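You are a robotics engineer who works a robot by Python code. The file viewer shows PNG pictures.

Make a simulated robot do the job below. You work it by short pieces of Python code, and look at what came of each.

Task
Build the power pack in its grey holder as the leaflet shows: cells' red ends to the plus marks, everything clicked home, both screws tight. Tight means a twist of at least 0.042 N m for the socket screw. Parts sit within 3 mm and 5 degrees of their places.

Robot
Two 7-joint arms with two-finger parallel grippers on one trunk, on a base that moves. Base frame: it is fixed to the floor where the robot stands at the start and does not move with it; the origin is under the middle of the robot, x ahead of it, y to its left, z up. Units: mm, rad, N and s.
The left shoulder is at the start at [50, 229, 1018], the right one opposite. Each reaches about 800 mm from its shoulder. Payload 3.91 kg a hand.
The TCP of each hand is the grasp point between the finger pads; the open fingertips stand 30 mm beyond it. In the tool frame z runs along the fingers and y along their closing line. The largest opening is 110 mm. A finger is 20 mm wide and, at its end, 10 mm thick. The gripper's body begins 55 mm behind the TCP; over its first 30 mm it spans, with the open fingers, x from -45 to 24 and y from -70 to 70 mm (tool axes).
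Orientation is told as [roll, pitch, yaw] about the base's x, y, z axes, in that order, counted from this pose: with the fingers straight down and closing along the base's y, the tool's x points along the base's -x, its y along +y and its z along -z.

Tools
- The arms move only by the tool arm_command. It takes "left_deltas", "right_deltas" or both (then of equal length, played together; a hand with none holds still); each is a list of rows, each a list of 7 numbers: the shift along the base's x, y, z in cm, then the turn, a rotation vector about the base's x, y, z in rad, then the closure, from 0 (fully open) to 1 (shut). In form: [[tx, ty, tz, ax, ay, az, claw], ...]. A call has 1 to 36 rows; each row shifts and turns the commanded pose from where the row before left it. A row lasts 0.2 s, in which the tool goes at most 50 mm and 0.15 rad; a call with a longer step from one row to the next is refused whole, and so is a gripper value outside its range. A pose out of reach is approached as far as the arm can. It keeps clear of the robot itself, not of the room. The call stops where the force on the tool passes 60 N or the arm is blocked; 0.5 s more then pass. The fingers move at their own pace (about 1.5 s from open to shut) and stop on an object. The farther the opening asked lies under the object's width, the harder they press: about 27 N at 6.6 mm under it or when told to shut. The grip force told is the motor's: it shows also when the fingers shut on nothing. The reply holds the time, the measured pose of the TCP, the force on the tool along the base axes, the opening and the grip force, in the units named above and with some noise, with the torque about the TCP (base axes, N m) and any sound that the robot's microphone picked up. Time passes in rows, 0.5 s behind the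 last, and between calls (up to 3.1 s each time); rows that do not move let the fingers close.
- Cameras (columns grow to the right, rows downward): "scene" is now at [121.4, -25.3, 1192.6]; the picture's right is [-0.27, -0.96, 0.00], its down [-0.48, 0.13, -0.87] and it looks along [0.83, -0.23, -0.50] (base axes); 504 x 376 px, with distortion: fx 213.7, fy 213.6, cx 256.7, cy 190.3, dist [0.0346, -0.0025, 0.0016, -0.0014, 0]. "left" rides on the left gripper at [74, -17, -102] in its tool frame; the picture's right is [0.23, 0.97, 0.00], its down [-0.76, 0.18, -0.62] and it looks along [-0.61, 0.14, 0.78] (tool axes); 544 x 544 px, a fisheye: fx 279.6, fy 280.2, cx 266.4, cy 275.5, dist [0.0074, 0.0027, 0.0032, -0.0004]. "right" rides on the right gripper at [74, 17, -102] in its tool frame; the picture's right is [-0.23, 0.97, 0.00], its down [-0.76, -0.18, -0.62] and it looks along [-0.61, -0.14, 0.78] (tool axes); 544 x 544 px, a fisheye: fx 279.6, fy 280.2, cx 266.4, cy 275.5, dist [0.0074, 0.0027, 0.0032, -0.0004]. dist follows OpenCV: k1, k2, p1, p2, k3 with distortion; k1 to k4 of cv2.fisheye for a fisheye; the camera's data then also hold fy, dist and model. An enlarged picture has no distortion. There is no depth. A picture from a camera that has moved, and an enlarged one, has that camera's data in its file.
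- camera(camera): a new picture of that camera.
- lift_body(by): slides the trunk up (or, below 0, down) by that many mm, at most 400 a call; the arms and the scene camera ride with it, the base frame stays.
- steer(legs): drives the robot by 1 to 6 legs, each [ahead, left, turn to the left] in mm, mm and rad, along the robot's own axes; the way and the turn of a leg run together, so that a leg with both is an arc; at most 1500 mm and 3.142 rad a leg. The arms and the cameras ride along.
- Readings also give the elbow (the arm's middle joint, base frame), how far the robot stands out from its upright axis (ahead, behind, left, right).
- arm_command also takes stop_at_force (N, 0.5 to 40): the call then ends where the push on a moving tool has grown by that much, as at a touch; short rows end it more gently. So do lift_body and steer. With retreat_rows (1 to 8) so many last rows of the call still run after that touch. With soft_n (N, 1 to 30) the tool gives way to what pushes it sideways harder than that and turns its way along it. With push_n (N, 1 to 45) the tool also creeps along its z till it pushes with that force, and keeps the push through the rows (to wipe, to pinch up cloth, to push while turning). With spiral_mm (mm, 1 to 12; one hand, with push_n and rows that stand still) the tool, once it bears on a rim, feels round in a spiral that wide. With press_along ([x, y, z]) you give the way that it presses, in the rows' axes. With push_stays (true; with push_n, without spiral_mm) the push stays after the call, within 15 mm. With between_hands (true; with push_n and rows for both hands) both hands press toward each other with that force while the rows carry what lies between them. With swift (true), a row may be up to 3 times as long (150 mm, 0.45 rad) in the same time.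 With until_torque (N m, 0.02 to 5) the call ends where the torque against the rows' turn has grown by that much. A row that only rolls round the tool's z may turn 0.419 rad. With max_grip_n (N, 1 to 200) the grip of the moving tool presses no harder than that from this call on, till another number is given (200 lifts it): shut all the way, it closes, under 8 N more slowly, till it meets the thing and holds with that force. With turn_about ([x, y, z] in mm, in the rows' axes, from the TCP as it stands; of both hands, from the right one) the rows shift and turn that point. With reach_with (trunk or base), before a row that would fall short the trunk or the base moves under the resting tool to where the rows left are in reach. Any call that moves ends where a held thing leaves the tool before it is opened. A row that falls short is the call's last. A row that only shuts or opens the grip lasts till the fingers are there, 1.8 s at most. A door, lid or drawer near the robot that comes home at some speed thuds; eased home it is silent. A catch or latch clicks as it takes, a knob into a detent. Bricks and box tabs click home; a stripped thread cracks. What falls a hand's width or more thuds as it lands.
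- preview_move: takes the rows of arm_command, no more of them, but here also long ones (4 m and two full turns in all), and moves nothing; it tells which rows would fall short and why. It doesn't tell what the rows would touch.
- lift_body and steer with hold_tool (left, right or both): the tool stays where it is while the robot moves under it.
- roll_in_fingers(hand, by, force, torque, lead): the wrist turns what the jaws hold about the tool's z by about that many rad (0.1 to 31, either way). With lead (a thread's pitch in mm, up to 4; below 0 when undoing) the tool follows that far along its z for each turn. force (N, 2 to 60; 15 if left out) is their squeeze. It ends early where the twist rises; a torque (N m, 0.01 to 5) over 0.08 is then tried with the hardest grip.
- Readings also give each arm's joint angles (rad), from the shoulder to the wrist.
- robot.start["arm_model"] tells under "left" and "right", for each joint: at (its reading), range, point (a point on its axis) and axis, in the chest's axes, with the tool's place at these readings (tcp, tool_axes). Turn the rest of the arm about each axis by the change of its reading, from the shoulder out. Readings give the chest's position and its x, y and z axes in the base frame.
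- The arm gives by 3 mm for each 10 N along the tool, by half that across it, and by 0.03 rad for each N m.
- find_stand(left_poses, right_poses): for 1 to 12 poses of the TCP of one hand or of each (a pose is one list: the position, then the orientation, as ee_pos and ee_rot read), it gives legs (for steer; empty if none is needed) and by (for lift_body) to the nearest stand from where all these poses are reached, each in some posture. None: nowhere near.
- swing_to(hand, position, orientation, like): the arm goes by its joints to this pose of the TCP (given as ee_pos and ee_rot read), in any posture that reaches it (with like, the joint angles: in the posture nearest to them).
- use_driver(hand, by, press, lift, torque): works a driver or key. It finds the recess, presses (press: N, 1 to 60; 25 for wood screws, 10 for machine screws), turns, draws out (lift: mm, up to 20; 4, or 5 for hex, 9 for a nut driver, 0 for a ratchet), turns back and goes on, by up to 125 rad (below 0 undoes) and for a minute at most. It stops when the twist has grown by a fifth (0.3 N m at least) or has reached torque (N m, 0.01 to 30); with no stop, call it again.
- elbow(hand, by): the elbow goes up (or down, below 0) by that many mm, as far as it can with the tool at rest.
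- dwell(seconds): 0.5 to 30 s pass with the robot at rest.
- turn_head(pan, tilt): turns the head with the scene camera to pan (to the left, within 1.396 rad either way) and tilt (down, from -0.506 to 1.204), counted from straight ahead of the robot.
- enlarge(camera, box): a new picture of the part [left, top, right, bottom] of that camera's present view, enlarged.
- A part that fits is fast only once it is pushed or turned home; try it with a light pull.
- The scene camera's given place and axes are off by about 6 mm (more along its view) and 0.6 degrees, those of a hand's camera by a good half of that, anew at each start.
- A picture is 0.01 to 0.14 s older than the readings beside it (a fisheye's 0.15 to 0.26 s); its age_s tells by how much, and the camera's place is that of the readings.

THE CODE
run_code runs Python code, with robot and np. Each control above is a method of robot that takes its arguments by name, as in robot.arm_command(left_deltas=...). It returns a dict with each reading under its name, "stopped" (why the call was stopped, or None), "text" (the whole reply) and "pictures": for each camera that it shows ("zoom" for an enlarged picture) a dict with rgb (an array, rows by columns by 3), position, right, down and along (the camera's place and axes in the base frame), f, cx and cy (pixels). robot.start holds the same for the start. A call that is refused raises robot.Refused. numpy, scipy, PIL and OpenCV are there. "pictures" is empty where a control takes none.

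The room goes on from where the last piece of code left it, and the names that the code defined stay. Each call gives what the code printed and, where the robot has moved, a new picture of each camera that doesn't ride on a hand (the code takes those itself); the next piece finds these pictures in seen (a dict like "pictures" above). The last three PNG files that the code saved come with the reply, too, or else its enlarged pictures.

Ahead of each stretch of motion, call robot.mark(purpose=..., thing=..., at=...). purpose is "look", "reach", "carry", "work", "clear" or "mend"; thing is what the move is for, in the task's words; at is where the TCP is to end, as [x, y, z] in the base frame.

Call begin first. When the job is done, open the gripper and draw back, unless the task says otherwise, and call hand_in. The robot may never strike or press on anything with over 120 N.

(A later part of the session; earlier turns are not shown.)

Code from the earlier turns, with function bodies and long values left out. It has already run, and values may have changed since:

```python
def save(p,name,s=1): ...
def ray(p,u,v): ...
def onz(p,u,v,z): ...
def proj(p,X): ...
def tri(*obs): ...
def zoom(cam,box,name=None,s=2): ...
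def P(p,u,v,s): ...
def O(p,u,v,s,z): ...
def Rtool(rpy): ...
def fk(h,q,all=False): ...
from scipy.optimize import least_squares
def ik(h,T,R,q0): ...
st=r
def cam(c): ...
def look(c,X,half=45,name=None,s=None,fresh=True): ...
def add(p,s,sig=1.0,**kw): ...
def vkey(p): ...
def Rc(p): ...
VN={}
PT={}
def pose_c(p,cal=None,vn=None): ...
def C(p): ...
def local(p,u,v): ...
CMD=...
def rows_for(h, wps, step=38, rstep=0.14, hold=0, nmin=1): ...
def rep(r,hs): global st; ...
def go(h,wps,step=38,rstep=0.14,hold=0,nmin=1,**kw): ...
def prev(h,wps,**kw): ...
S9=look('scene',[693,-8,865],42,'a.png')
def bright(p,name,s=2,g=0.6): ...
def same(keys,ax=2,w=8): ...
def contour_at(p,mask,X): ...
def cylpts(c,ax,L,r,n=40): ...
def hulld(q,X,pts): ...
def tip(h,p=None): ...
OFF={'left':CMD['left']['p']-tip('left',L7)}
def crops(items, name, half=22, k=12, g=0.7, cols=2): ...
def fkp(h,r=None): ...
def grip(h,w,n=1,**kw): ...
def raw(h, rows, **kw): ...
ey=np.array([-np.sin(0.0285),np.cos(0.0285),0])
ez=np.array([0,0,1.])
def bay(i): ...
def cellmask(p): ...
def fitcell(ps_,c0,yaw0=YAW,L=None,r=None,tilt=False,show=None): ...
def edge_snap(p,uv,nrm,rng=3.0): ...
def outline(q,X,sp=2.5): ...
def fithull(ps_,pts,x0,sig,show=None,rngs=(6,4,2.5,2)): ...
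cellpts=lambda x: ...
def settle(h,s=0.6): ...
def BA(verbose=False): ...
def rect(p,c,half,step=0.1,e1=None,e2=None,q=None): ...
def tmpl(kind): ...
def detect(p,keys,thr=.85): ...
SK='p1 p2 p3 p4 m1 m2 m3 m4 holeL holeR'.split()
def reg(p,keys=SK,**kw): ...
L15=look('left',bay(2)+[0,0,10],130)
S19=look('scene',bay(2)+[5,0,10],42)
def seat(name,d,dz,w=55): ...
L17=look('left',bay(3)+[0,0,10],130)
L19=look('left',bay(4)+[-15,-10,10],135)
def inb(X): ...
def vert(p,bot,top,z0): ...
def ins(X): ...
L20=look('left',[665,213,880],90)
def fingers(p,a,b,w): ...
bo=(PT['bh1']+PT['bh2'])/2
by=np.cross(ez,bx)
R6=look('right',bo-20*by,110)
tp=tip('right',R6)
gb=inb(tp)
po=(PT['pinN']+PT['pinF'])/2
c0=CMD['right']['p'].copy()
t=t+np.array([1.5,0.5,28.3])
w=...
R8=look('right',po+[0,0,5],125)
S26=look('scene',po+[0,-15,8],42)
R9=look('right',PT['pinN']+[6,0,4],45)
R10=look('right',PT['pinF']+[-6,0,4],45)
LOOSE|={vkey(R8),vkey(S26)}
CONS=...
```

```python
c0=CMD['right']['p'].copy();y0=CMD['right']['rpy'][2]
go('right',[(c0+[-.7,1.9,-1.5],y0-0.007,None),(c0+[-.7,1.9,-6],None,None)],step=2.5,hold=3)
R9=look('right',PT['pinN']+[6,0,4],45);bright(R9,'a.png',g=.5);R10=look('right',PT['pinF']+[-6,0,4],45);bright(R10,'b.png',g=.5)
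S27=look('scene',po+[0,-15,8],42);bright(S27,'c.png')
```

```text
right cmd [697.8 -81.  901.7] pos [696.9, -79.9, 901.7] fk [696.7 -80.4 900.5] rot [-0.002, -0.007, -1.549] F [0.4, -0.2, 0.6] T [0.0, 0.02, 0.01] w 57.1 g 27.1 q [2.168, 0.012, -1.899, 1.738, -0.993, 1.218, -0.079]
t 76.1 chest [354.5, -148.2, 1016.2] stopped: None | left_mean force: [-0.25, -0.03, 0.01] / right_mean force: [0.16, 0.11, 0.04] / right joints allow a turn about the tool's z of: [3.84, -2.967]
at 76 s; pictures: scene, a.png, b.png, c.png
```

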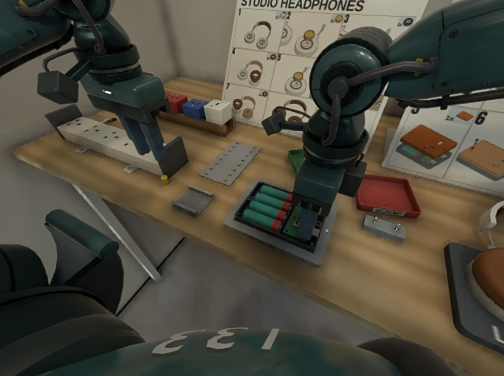

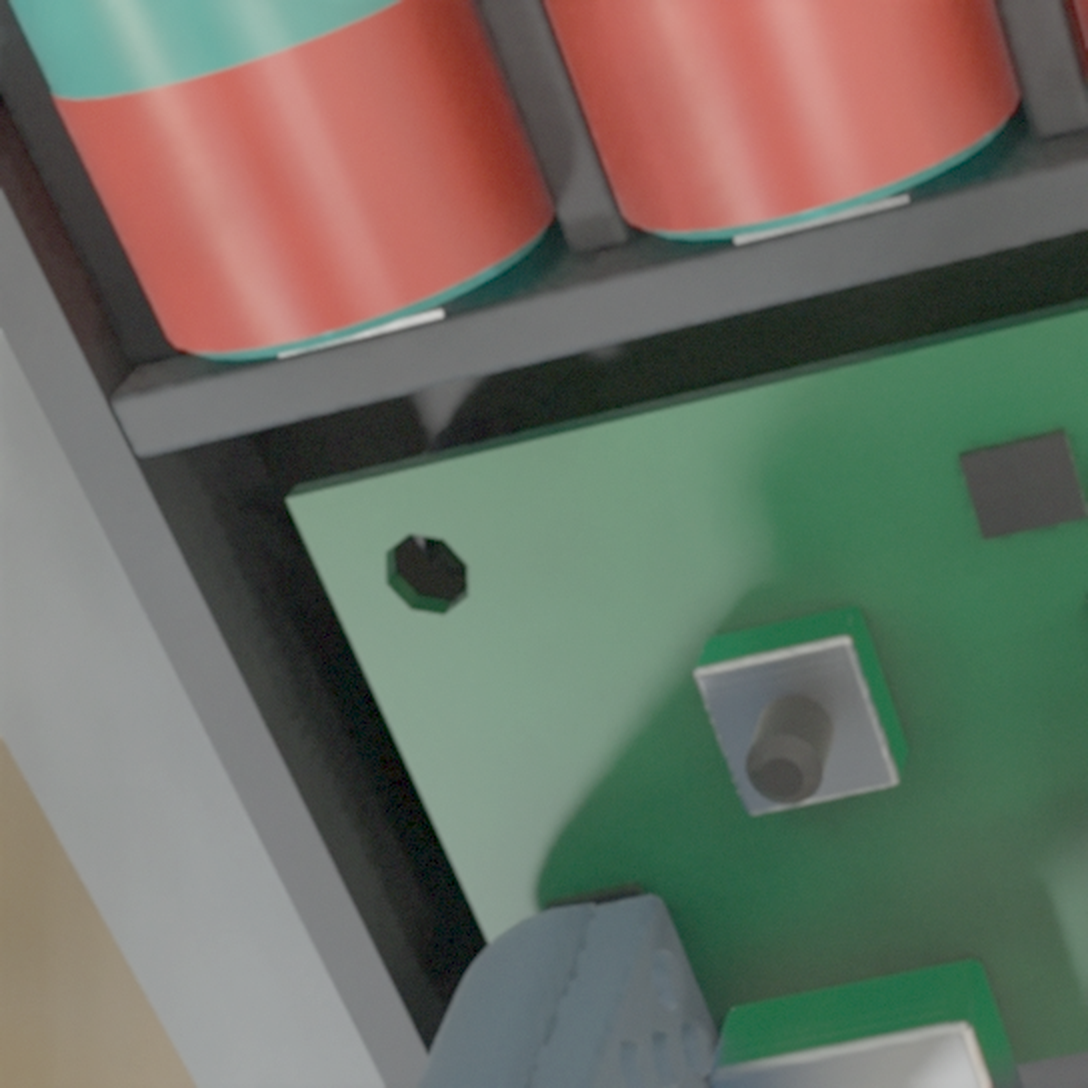

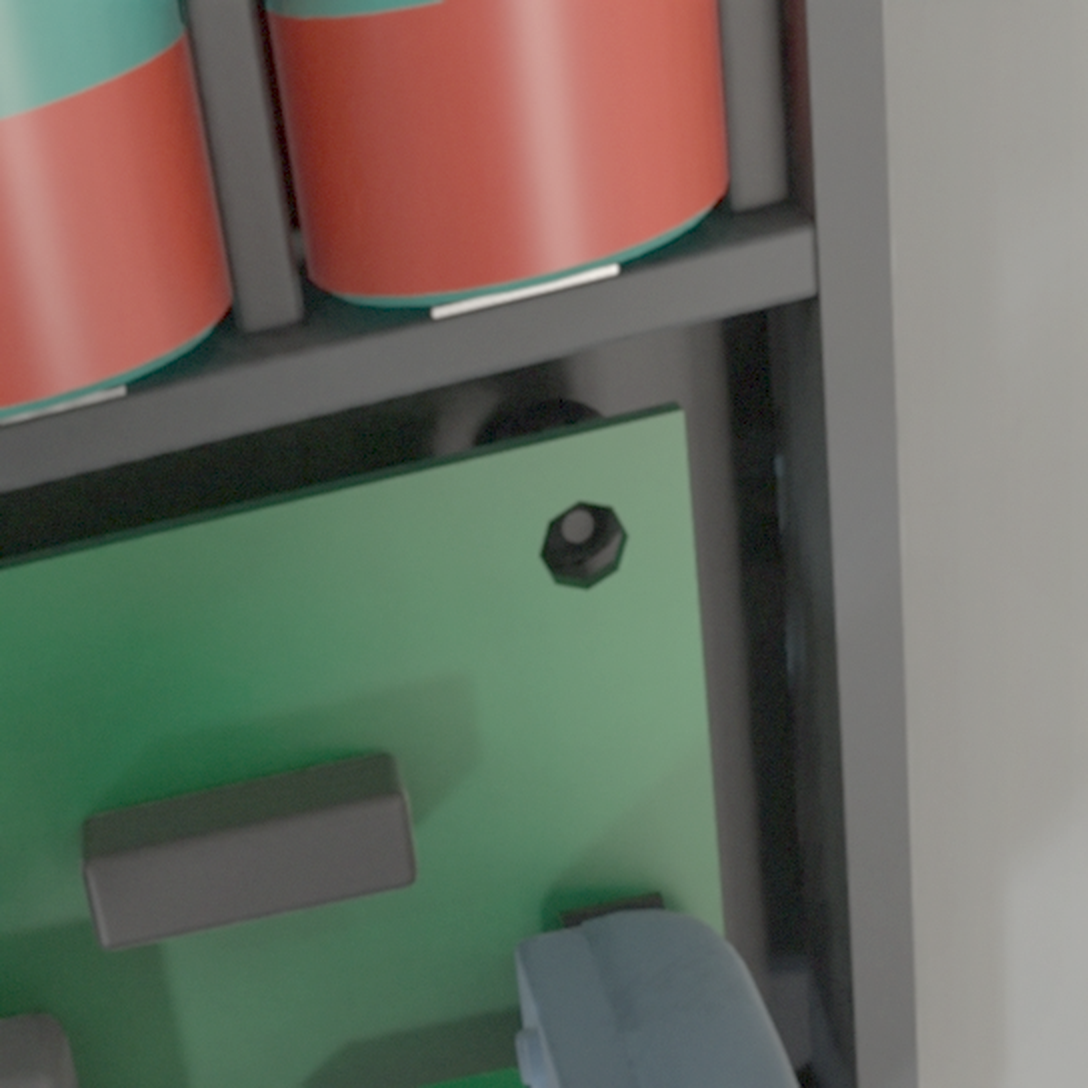

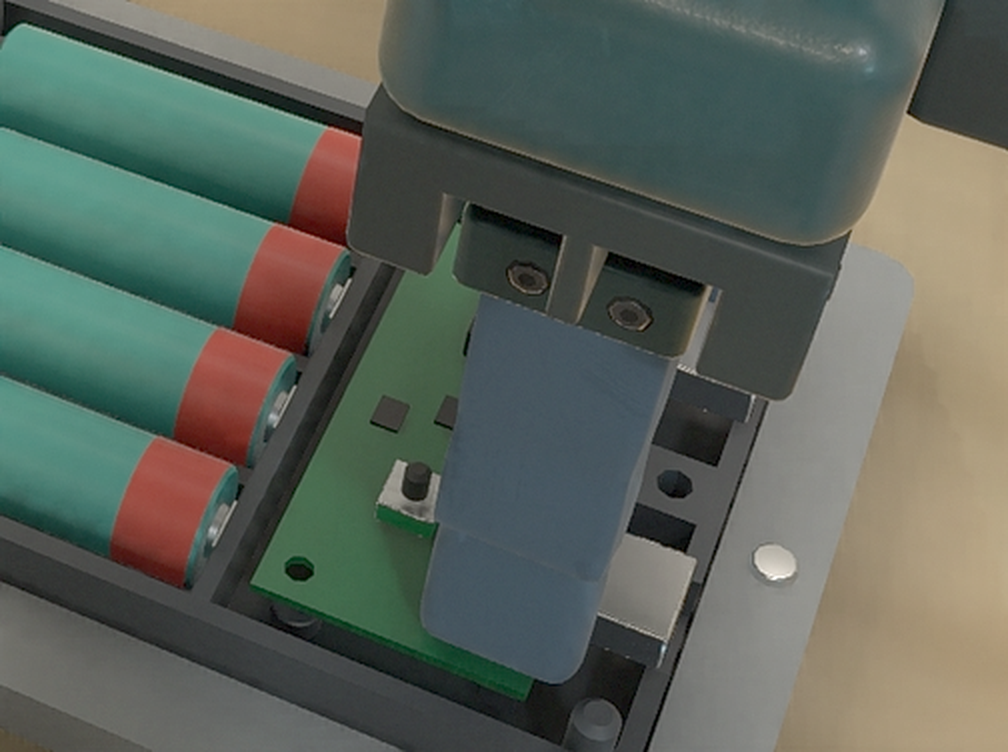

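```python
def regm(items,rot0=None):
    # items: (pic,key,u,v) of one view
    k_=vkey(items[0][0]);sv=np.array([2,2,2,.003,.003,.003]);b=np.zeros(6)
    if rot0 is not None: b[3:]=rot0;sv[3:]=.0015
    def f(x):
        VN[k_]=b+x*sv;return np.r_[np.concatenate([(proj(C(p),PT[k])[0]*2+.5-[u,v])/1.2 for p,k,u,v in items]),x]
    s=least_squares(f,np.zeros(6),loss='soft_l1',f_scale=2);VN[k_]=b+s.x*sv;p=items[0][0]
    print('regm',(s.fun[:-6]*1.2).round(1),(Rc(p)@VN[k_][:3]).round(2),(Rc(p)@VN[k_][3:]).round(4))
regm([(R9,'cp1a',278,355),(R9,'cp1b',445,315),(R10,'cp4a',432,313),(R10,'cp4b',619,270),(R10,'pinF',577,526)],VN[vkey(R8)][3:])
VN[vkey(S27)]=VN[vkey(S26)]
print(tri(P(C(R9),427.5,574,2),P(C(S27),299.5,568.5,2)))
for z in (869.5,870,870.5,871):
    A,B=onz(*P(C(R9),427.5,574,2),z),onz(*P(C(R10),584,546,2),z);print(z,A-PT['pinN'],B-PT['pinF'],np.linalg.norm(A-B))
```

```text
regm [-0.  -0.2 -0.4 -0.3  0.6  2.5  0.3  0.9 -0.4 -7.8] [ 1.93 -0.2  -1.51] [-0.004 -0.001  0.002]
(array([661.2, -56. , 870.2]), [0.19, 0.19])
869.5 [-0.411 -0.132  3.11 ] [-0.155 -0.265  3.215] 70.4275472669481
870 [-0.213  0.049  3.61 ] [-0.218 -0.091  3.715] 70.16626503359679
870.5 [-0.016  0.23   4.11 ] [-0.282  0.084  4.215] 69.90498280024536
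871 [0.182 0.411 4.61 ] [-0.345  0.258  4.715] 69.64370056689383
at 76 s; pictures: none, as the robot has not moved
```

```python
robot.mark(purpose='work',thing='board',at=(CMD['right']['p']+[0,0,-8.5]).tolist())
r=raw('right',[[.1,-.25,-1.5,47]]+[[0,0,-1.5,47]]*3+[[0,0,-1,47]]*6+[[0,0,0,47]]*3,stop_at_force=14)
R11=look('right',po+[0,-5,0],100);bright(R11,'a.png');S28=look('scene',po+[0,-15,8],42);bright(S28,'c.png')
```

```text
right cmd [697.9 -81.3 889.7] pos [697.0, -80.3, 894.4] fk [696.5 -81.8 895. ] rot [-0.003, -0.002, -1.551] F [0.9, 0.1, 12.2] T [-0.09, 0.08, 0.01] w 57.1 g 26.7 q [2.168, 0.007, -1.922, 1.747, -0.995, 1.189, -0.077]
t 78.9 chest [353.8, -148.8, 1018.5] stopped: None | left_mean force: [-0.17, -0.17, -0.51] / right_mean force: [1.81, -0.64, 12.13] / right joints allow a turn about the tool's z of: [3.84, -2.967] / heard: snap
at 79 s; pictures: scene, a.png, c.png
```

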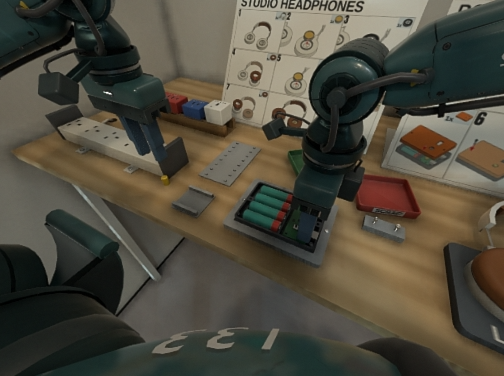

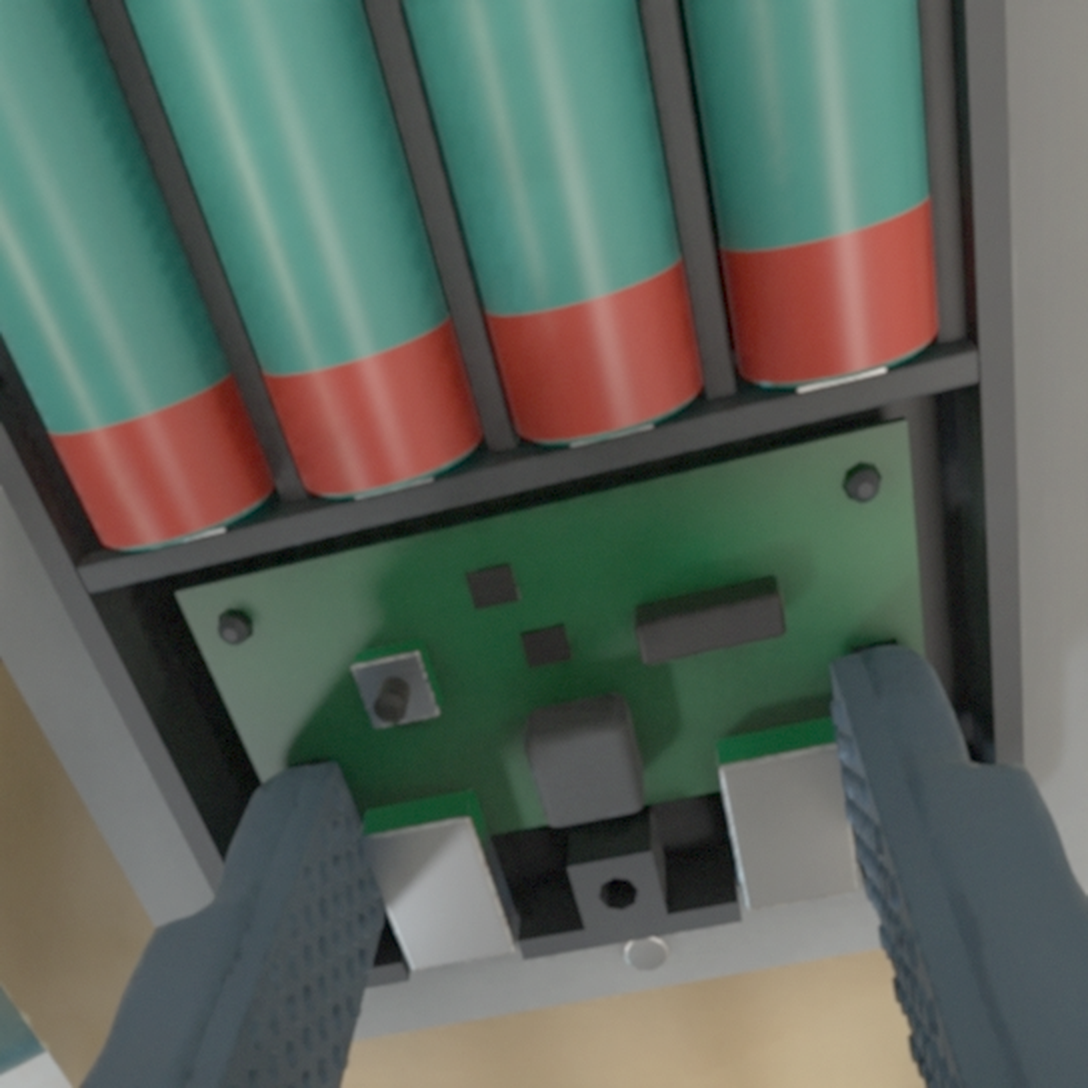

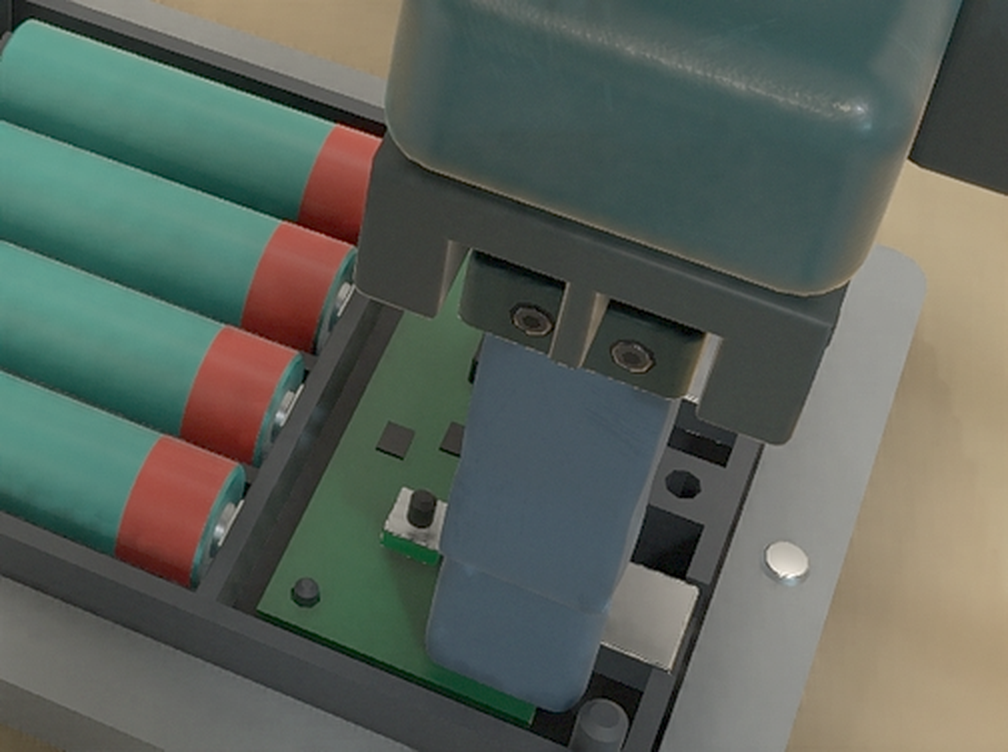

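```python
raw('right',[[0,0,3,47],[0,0,2,47],[0,0,1.3,47],[0,0,0,47],[0,0,0,47],[0,0,0,47],[0,0,0,47]])
R12=look('right',po+[0,-5,0],100);bright(R12,'a.png');S29=look('scene',po+[0,-15,8],42);bright(S29,'c.png')
```

```text
right cmd [697.9 -81.3 896. ] pos [697.0, -80.3, 894.9] fk [695.7 -81.8 895.3] rot [-0.002, -0.004, -1.549] F [0.1, -0.8, -2.0] T [-0.07, -0.05, 0.0] w 57.1 g 26.9 q [2.169, 0.005, -1.92, 1.747, -0.993, 1.194, -0.077]
t 80.4 chest [354.2, -148.7, 1018.5] stopped: None | left_mean force: [-0.09, 0.07, 0.02] / right_mean force: [0.08, 0.41, -2.07] / right joints allow a turn about the tool's z of: [3.84, -2.967]
at 80 s; pictures: scene, a.png, c.png
```

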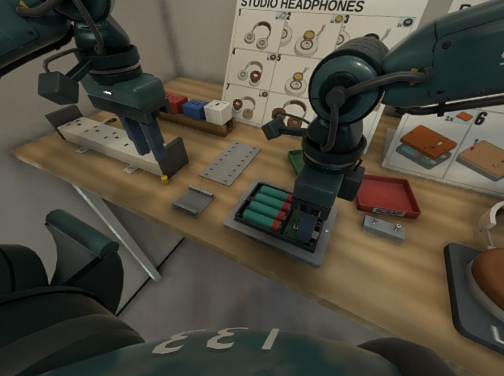

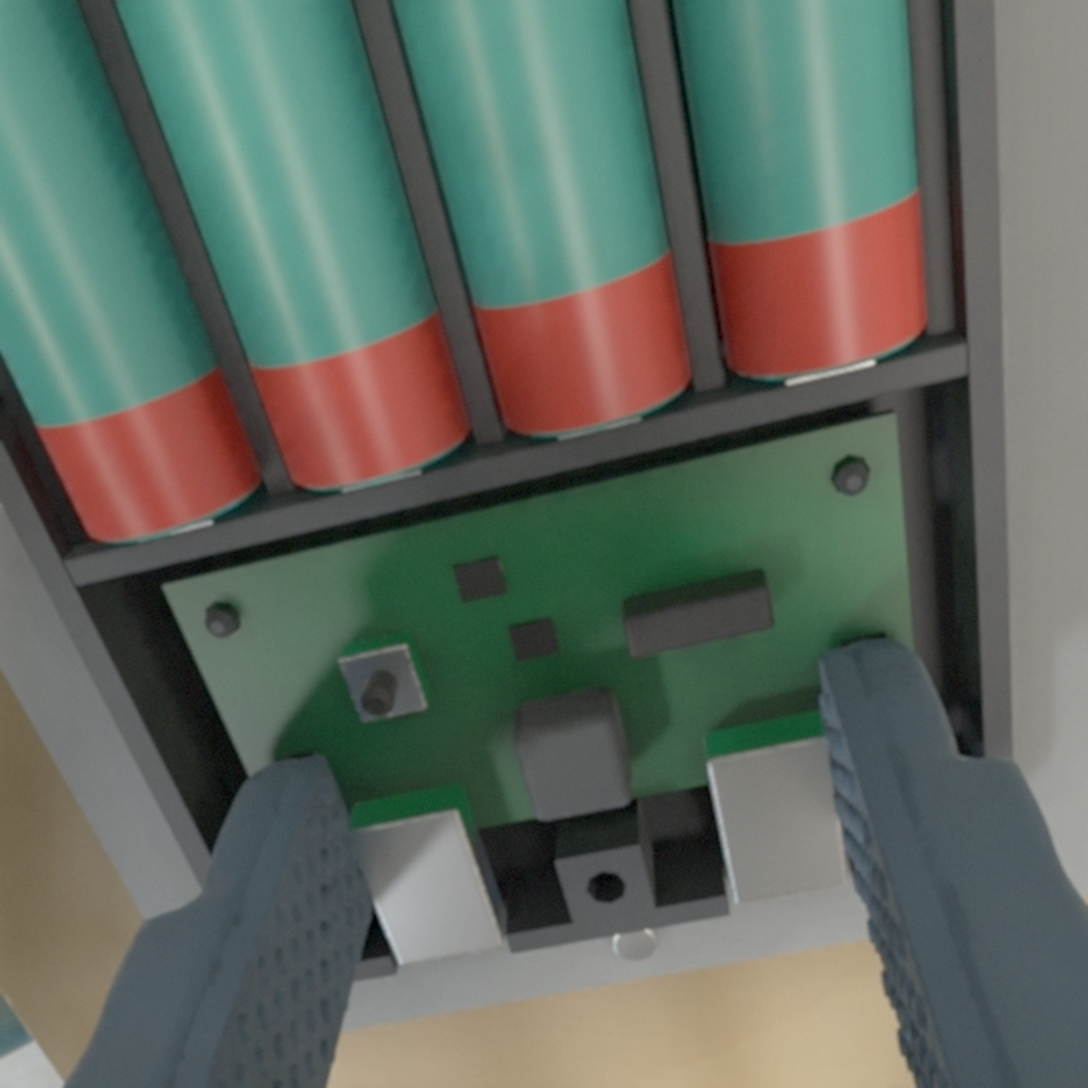

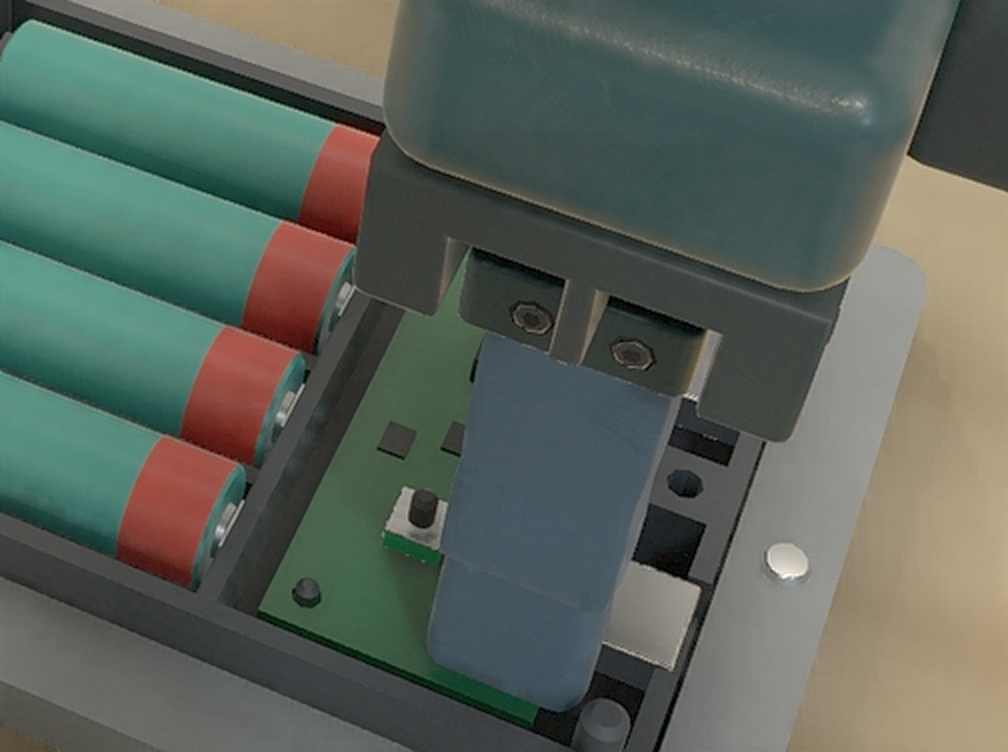

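```python
G=np.array([PT['g%d'%i] for i in (1,2,3,4)]);gc=G.mean(0);gl=(G[0]+G[3]-G[1]-G[2])/2;gs=(G[2]+G[3]-G[0]-G[1])/2;print(gc,gl,np.linalg.norm(gl),gs,np.linalg.norm(gs))
GY=np.arctan2(gl[1],gl[0])-np.pi;print(GY)
robot.mark(purpose='clear',thing='board',at=[698,-81,940])
raw('right',[[0,0,-1,47],[0,0,0,61.5]])
c0=CMD['right']['p'].copy();g=gc+[1.5,1,29-7]
robot.mark(purpose='reach',thing='gauge',at=g.tolist())
go('right',[(c0+[0,0,22],None,None),(c0+[0,-50,65],None,55),([685,-400,985],None,35),(g+[0,25,65],None,28),(g+[0,0,32],GY,28)],step=38,hold=4)
R13=look('right',gc+[0,0,5],60);bright(R13,'a.png');S30=look('scene',po+[0,-10,0],42);bright(S30,'b.png')
R14=look('right',[785,-637,864],110);bright(R14,'c.png');print(tip('right',R13))
```

```text
[ 672.975 -673.02   867.487] [ 6.323 24.904  0.015] 25.69439233273334 [13.235 -3.616 -0.011] 13.720043522194992
-1.8194265395001197
right cmd [697.9 -81.3 895. ] pos [697.0, -80.1, 894.2] fk [696.5 -81.2 895.3] rot [-0.002, -0.004, -1.549] F [-0.4, 0.4, 1.2] T [0.0, 0.0, -0.01] w 61.0 g 0.1 q [2.168, 0.005, -1.92, 1.745, -0.995, 1.192, -0.077]
t 81.3 chest [354.1, -148.7, 1018.5] stopped: None | right joints allow a turn about the tool's z of: [3.84, -2.967]
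right cmd [ 674.5 -672.   921.5] pos [672.9, -672.9, 921.1] fk [ 673.4 -672.3  922.1] rot [0.002, 0.004, -1.818] F [-0.4, -0.4, 0.0] T [-0.03, 0.01, 0.01] w 29.3 g 0.0 q [2.204, 1.691, -1.845, 1.805, -1.555, 1.93, -1.199]
t 87.1 chest [355.1, -148.6, 1020.6] stopped: None | left_mean force: [-0.13, 0.15, 0.06] / right_mean force: [0.12, 0.19, 0.09] / right joints allow a turn about the tool's z of: [4.189, -1.745]
[ 669.865 -672.431  894.844]
at 87 s; pictures: scene, a.png, b.png, c.png
```

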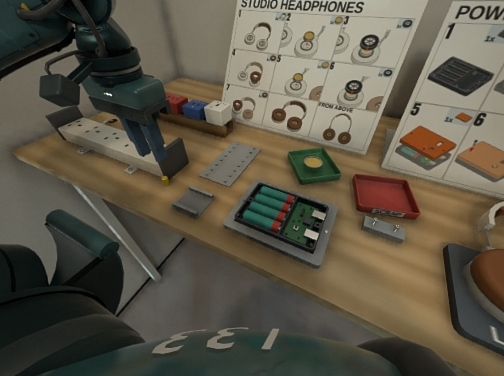

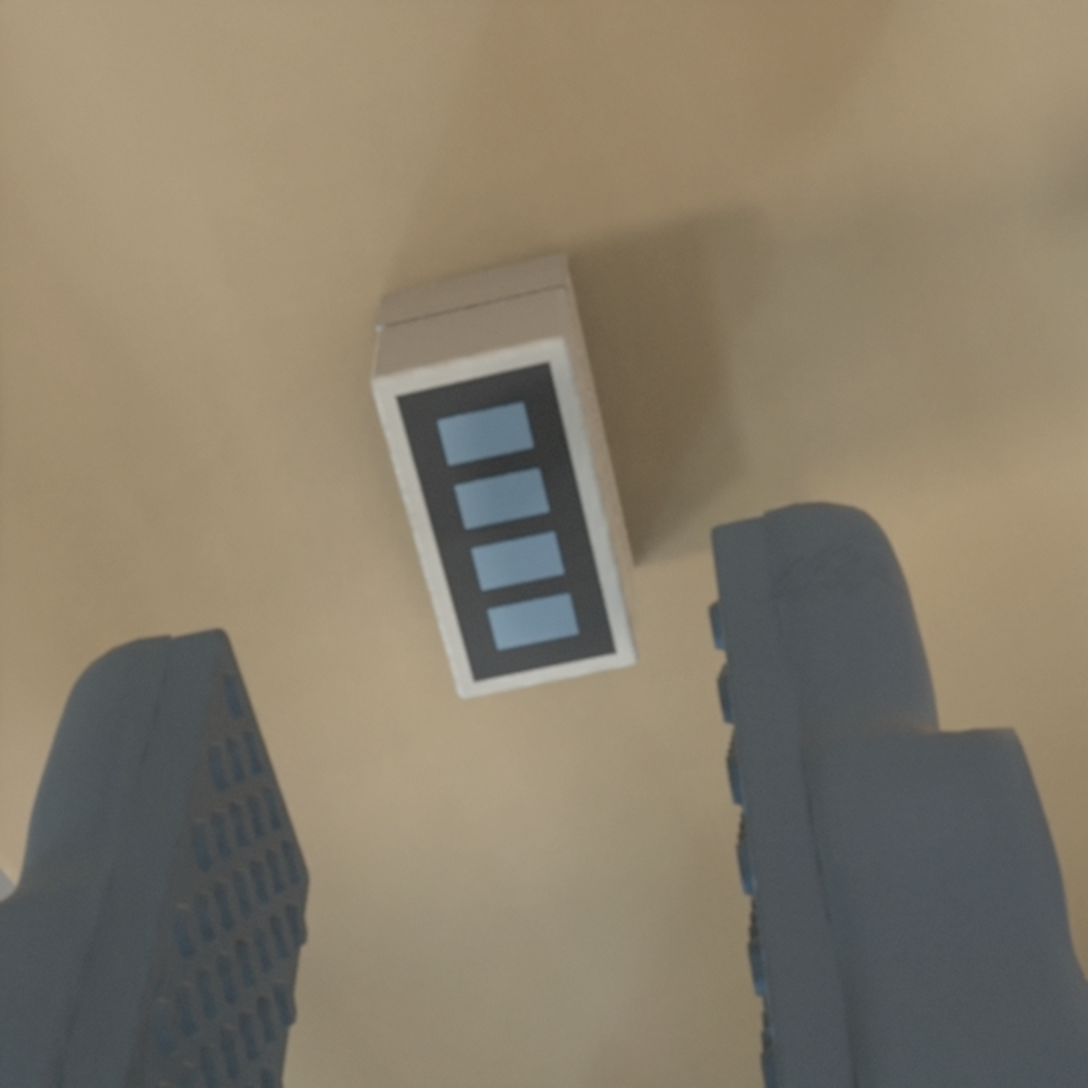

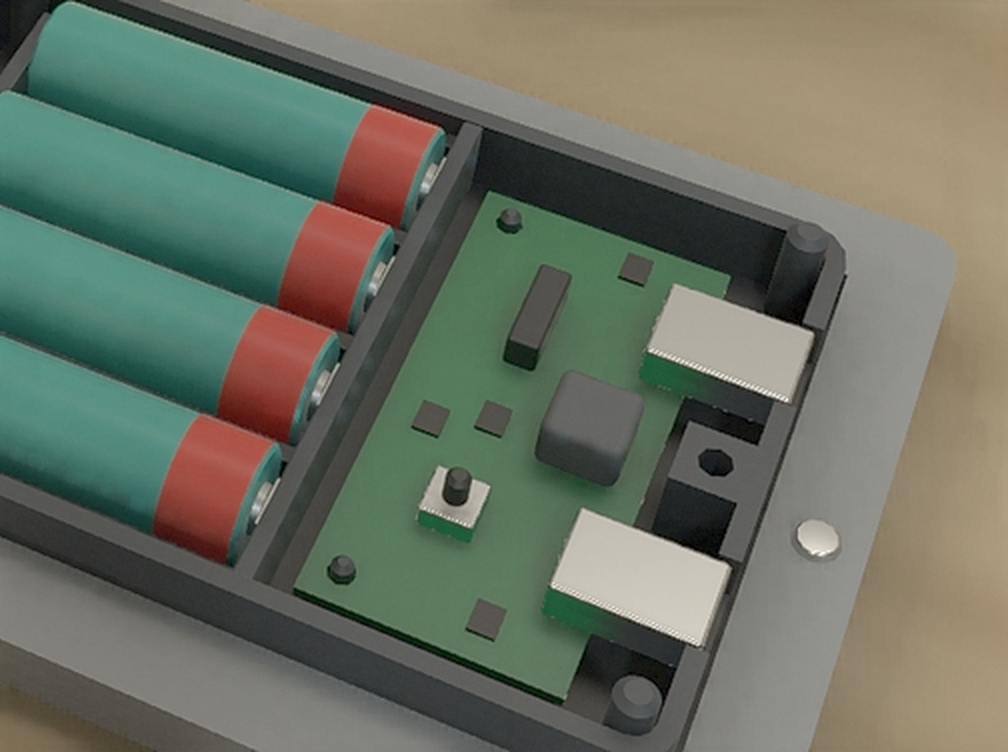

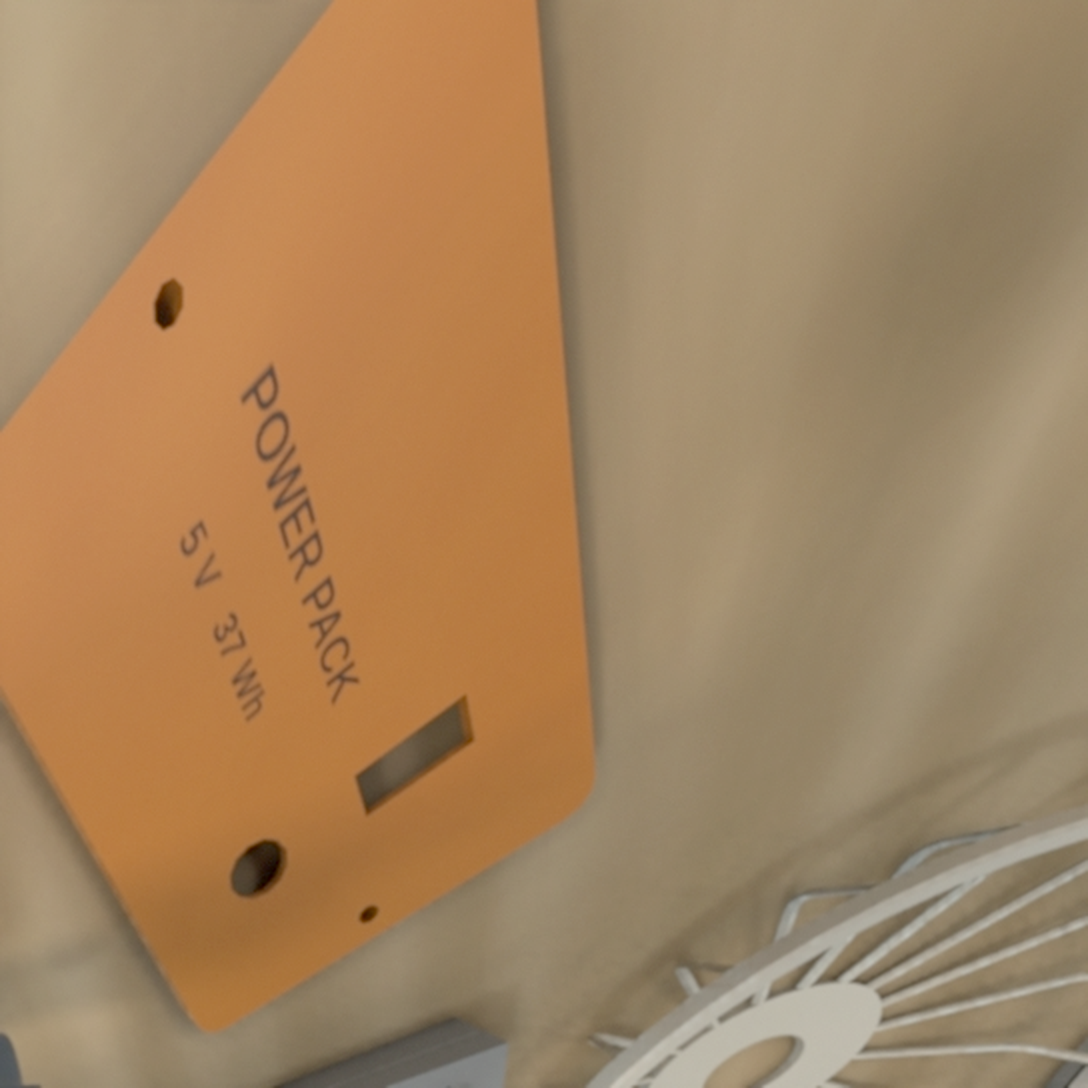

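```python
add(R13,2,1.5,g1=(372,378),g4=(565,336),g2=(461,698),g3=(637,663));add(R14,2,lidL=(168,304),lidR=(368.5,914),lidB=(258,868))
add(R11,2,stem=(388,709),ha=(637,626),hb=(780,598),hc=(784,635),hd=(644,664),k1=(493,587),k2=(546,646),BcN=(175,592),BcF=(907,422),pinN=(233,631),pinF=(862,487),holeR=(618,893),cp4a=(797,389),cp4b=(887,370),cp1b=(225,530))
add(S30,2,stem=(459,474),ha=(504,339),hd=(535,347),hb=(541,264),hc=(572,272),k1=(431,417),k2=(494,417),BcN=(294,587),BcF=(489,191),pinN=(342,563),pinF=(511,215),holeR=(716,463),postNR=(637,693),postFR=(808,236))
LOOSE|={vkey(R11),vkey(S30)}
CONS+=[same('ha hb hc hd'.split()),same(['k1','k2']),same(['BcN','BcF'])]
BA()
po=(PT['pinN']+PT['pinF'])/2
d=PT['holeL']-PT['holeR'];SY=np.arctan2(-d[0],d[1]);ex=np.array([np.cos(SY),np.sin(SY),0]);ey=np.cross(ez,ex);print(SY)
for k in 'stem ha hb hc hd k1 k2 BcN BcF pinN holeL holeR postNL postNR postFL postFR'.split():print(k,PT[k].round(1),ins(PT[k]))
for k in 'g1 g2 g3 g4 lidL lidR lidB yel sA sB rackNR'.split():print(k,PT[k].round(1))
print('tipR',tip('right',R13),'tipL',tip('left',L20), 'gauge base',vert(R13,(565,253),(565,336),851.5))
L21=look('left',[665,216,875],55);bright(L21,'a.png');S31=look('scene',[665,213,885],42);bright(S31,'b.png');print(tip('left',L21))
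```

```text
mean 0.73 worst [('rivL', 'left', 5, 3.2), ('ha', 'scene', 23, 3.1), ('pinN', 'left', 0, 3.0), ('e1', 'scene', 4, 2.6)]
scene [ 3.5  -0.78 11.08] [ 0.57 -0.1   0.37]
left [-0.41  2.72 -1.24] [ 0.27 -0.09 -0.3 ]
right [ 1.68  1.78 -2.46] [-0.19 -0.37 -0.44]
0.0269155688921923
stem [677.6 -65.2 874.5] [-18.9  -9.9 874.5]
ha [705.7 -62.2 871.5] [  9.3  -7.8 871.5]
hb [721.2 -62.1 871.5] [ 24.7  -8.1 871.5]
hc [721.3 -66.4 871.6] [ 24.7 -12.4 871.6]
hd [705.8 -66.6 871.6] [  9.3 -12.2 871.6]
k1 [690.9 -57.  866.4] [ -5.4  -2.1 866.4]
k2 [695.1 -64.8 866.5] [ -1.4 -10.1 866.5]
BcN [656.1 -50.9 865.7] [-40.    4.8 865.7]
BcF [736.2 -48.9 865.7] [ 40.1   4.7 865.7]
pinN [661.2 -55.6 867.7] [-35.    0.  867.7]
holeL [694.1  29.7 872.7] [  0.1  84.4 872.7]
holeR [697.4 -95.4 872.7] [  0.1 -40.7 872.7]
postNL [651.5  29.5 877.2] [-42.5  85.4 877.2]
postNR [655.  -97.5 877.1] [-42.4 -41.7 877.1]
postFL [736.4  31.9 877.1] [ 42.5  85.5 877.1]
postFR [739.5 -95.2 877.1] [ 42.2 -41.6 877.1]
g1 [ 669.2 -657.7  869.3]
g2 [ 663.  -682.6  869.3]
g3 [ 676.1 -686.1  869.3]
g4 [ 682.5 -661.2  869.3]
lidL [ 768.8 -574.6  866.4]
lidR [ 797.4 -696.2  866.3]
lidB [ 771.8 -670.5  866.4]
yel [665.2 214.4 870.6]
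sA [ 749.6 -175.3  877.5]
sB [ 750.3 -207.3  877.4]
rackNR [717.9  93.3 855.5]
tipR [ 671.904 -672.601  894.333] tipL [660.272 211.676 927.48 ] gauge base [ 682.41  -661.649  867.95 ]
[659.669 211.757 927.18 ]
at 87 s; pictures: a.png, b.png
```

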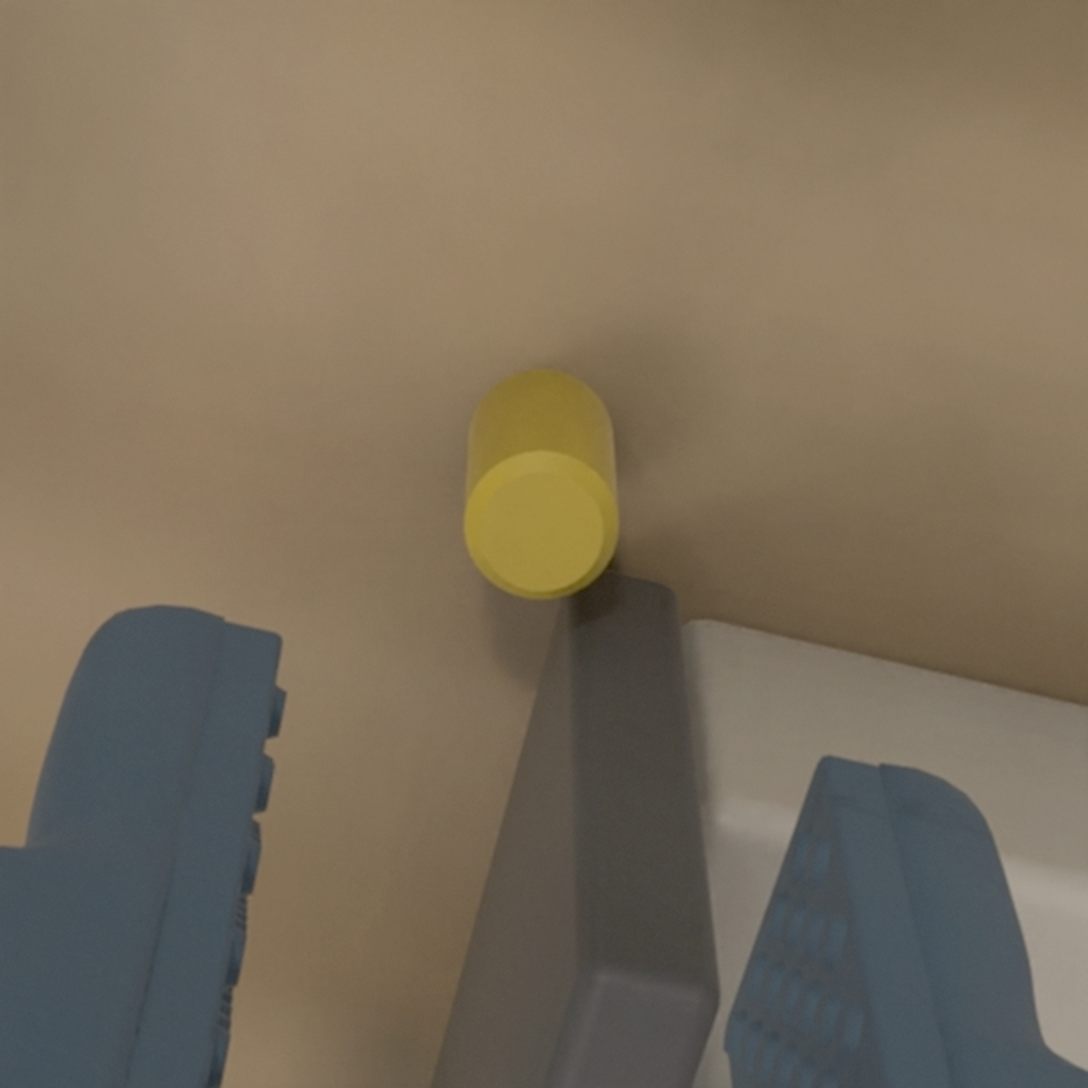

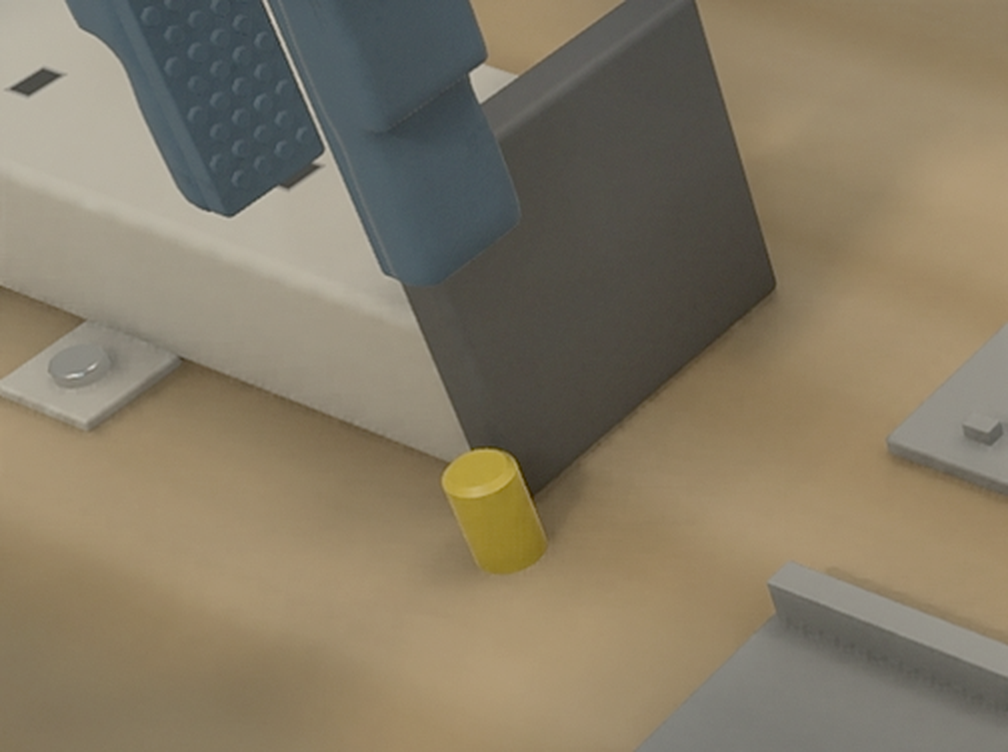

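```python
for a,b in [((411,970),(703,642)),((515,951),(731,564)),((364,838),(551,585)),((470,816),(582,509)),((720,765),(646,346))]: print(tri(P(C(R11),*a,2),P(C(S30),*b,2)))
yt=tri(P(C(L21),542,532,2),P(C(S31),479,468,2));print('top',yt)
btnpts=lambda x:np.r_[cylpts(np.array([x[0],x[1],x[2]-.5-x[3]/2])+np.array([x[5],x[6],0])*(-.5-x[3]/2),[x[5],x[6],1],x[3]-1,x[4]),cylpts(x[:3],[x[5],x[6],1],0.001,x[4]-1)]
xb,e=fithull([L21,S31],btnpts,np.r_[yt[0],17,6,0,0],[2,2,2,2,1,.002,.002],show='a.png');print(xb,e)
print('plate',O(C(L21),672,588,2,853),O(C(L21),610,572,2,853),vert(L21,(672,588),(715,992),853))
```

```text
(array([ 668.8, -102.2,  872.9]), [0.27, 0.27])
(array([ 682.6, -102. ,  872.4]), [0.1, 0.1])
(array([668.7, -82.1, 871.8]), [0.03, 0.03])
(array([682.1, -81.6, 871.8]), [0.04, 0.04])
(array([712.4, -80.3, 872.6]), [0.24, 0.24])
top (array([664.7, 214.6, 871.2]), [0.36, 0.36])
[664.245 214.605 871.249  18.737   6.062   0.      0.   ] 0.14
plate [673.6 229.  853. ] [673.6 223.4 853. ] [673.578 229.029 917.2  ]
at 87 s; pictures: a.png
```

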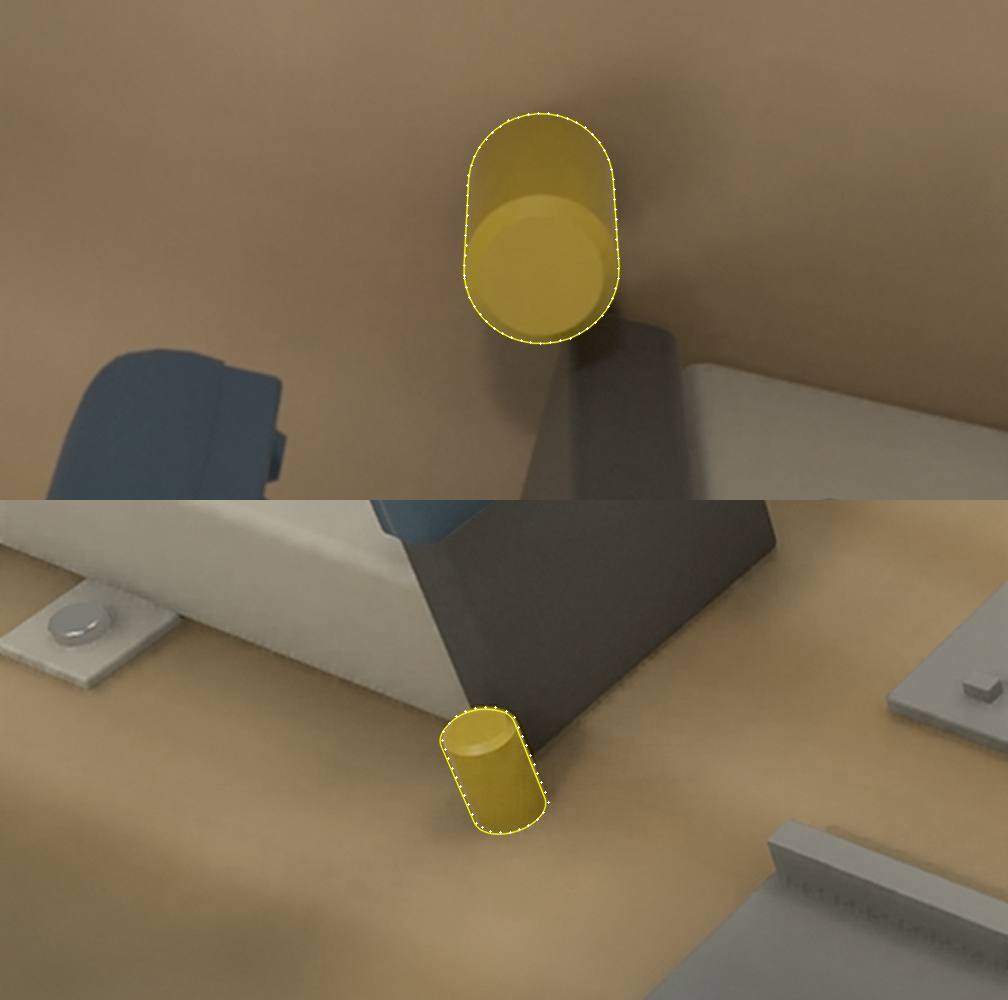

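```python
c0=CMD['left']['p'].copy();g=c0+[4.6,2.8,-64.5]
robot.mark(purpose='reach',thing='yellow button',at=g.tolist())
go('left',[(c0+[3.6,2.3,-36],0.8,24),(g,None,22)],step=14,hold=4)
L22=look('left',[664.3,214.6,865],55);bright(L22,'a.png');S32=look('scene',[665,213,875],42);bright(S32,'b.png');print(tip('left',L22))
x,e=fithull([L22],btnpts,xb,[2,2,.5,.01,.01,.002,.002],show='c.png',rngs=(14,8,4,2.5,2));print(x,e)
```

```text
left cmd [665.6 214.8 890.5] pos [666.0, 214.3, 892.5] fk [666.1 214.8 892.8] rot [0.002, 0.003, 0.796] F [-0.6, 0.4, -0.2] T [0.02, 0.02, 0.0] w 23.7 g 0.0 q [1.95, 1.562, -1.716, 2.248, -1.419, 1.751, -1.642]
t 90.6 chest [355.1, -148.6, 1020.6] stopped: None | left_mean force: [0.14, -0.04, -0.39] / right_mean force: [-0.01, -0.01, -0.04] / left joints allow a turn about the tool's z of: [1.222, -4.538]
[666.107 213.627 864.165]
[665.38  213.961 871.651  18.737   6.065   0.001   0.   ] 0.08
at 91 s; pictures: scene, a.png, b.png, c.png
```

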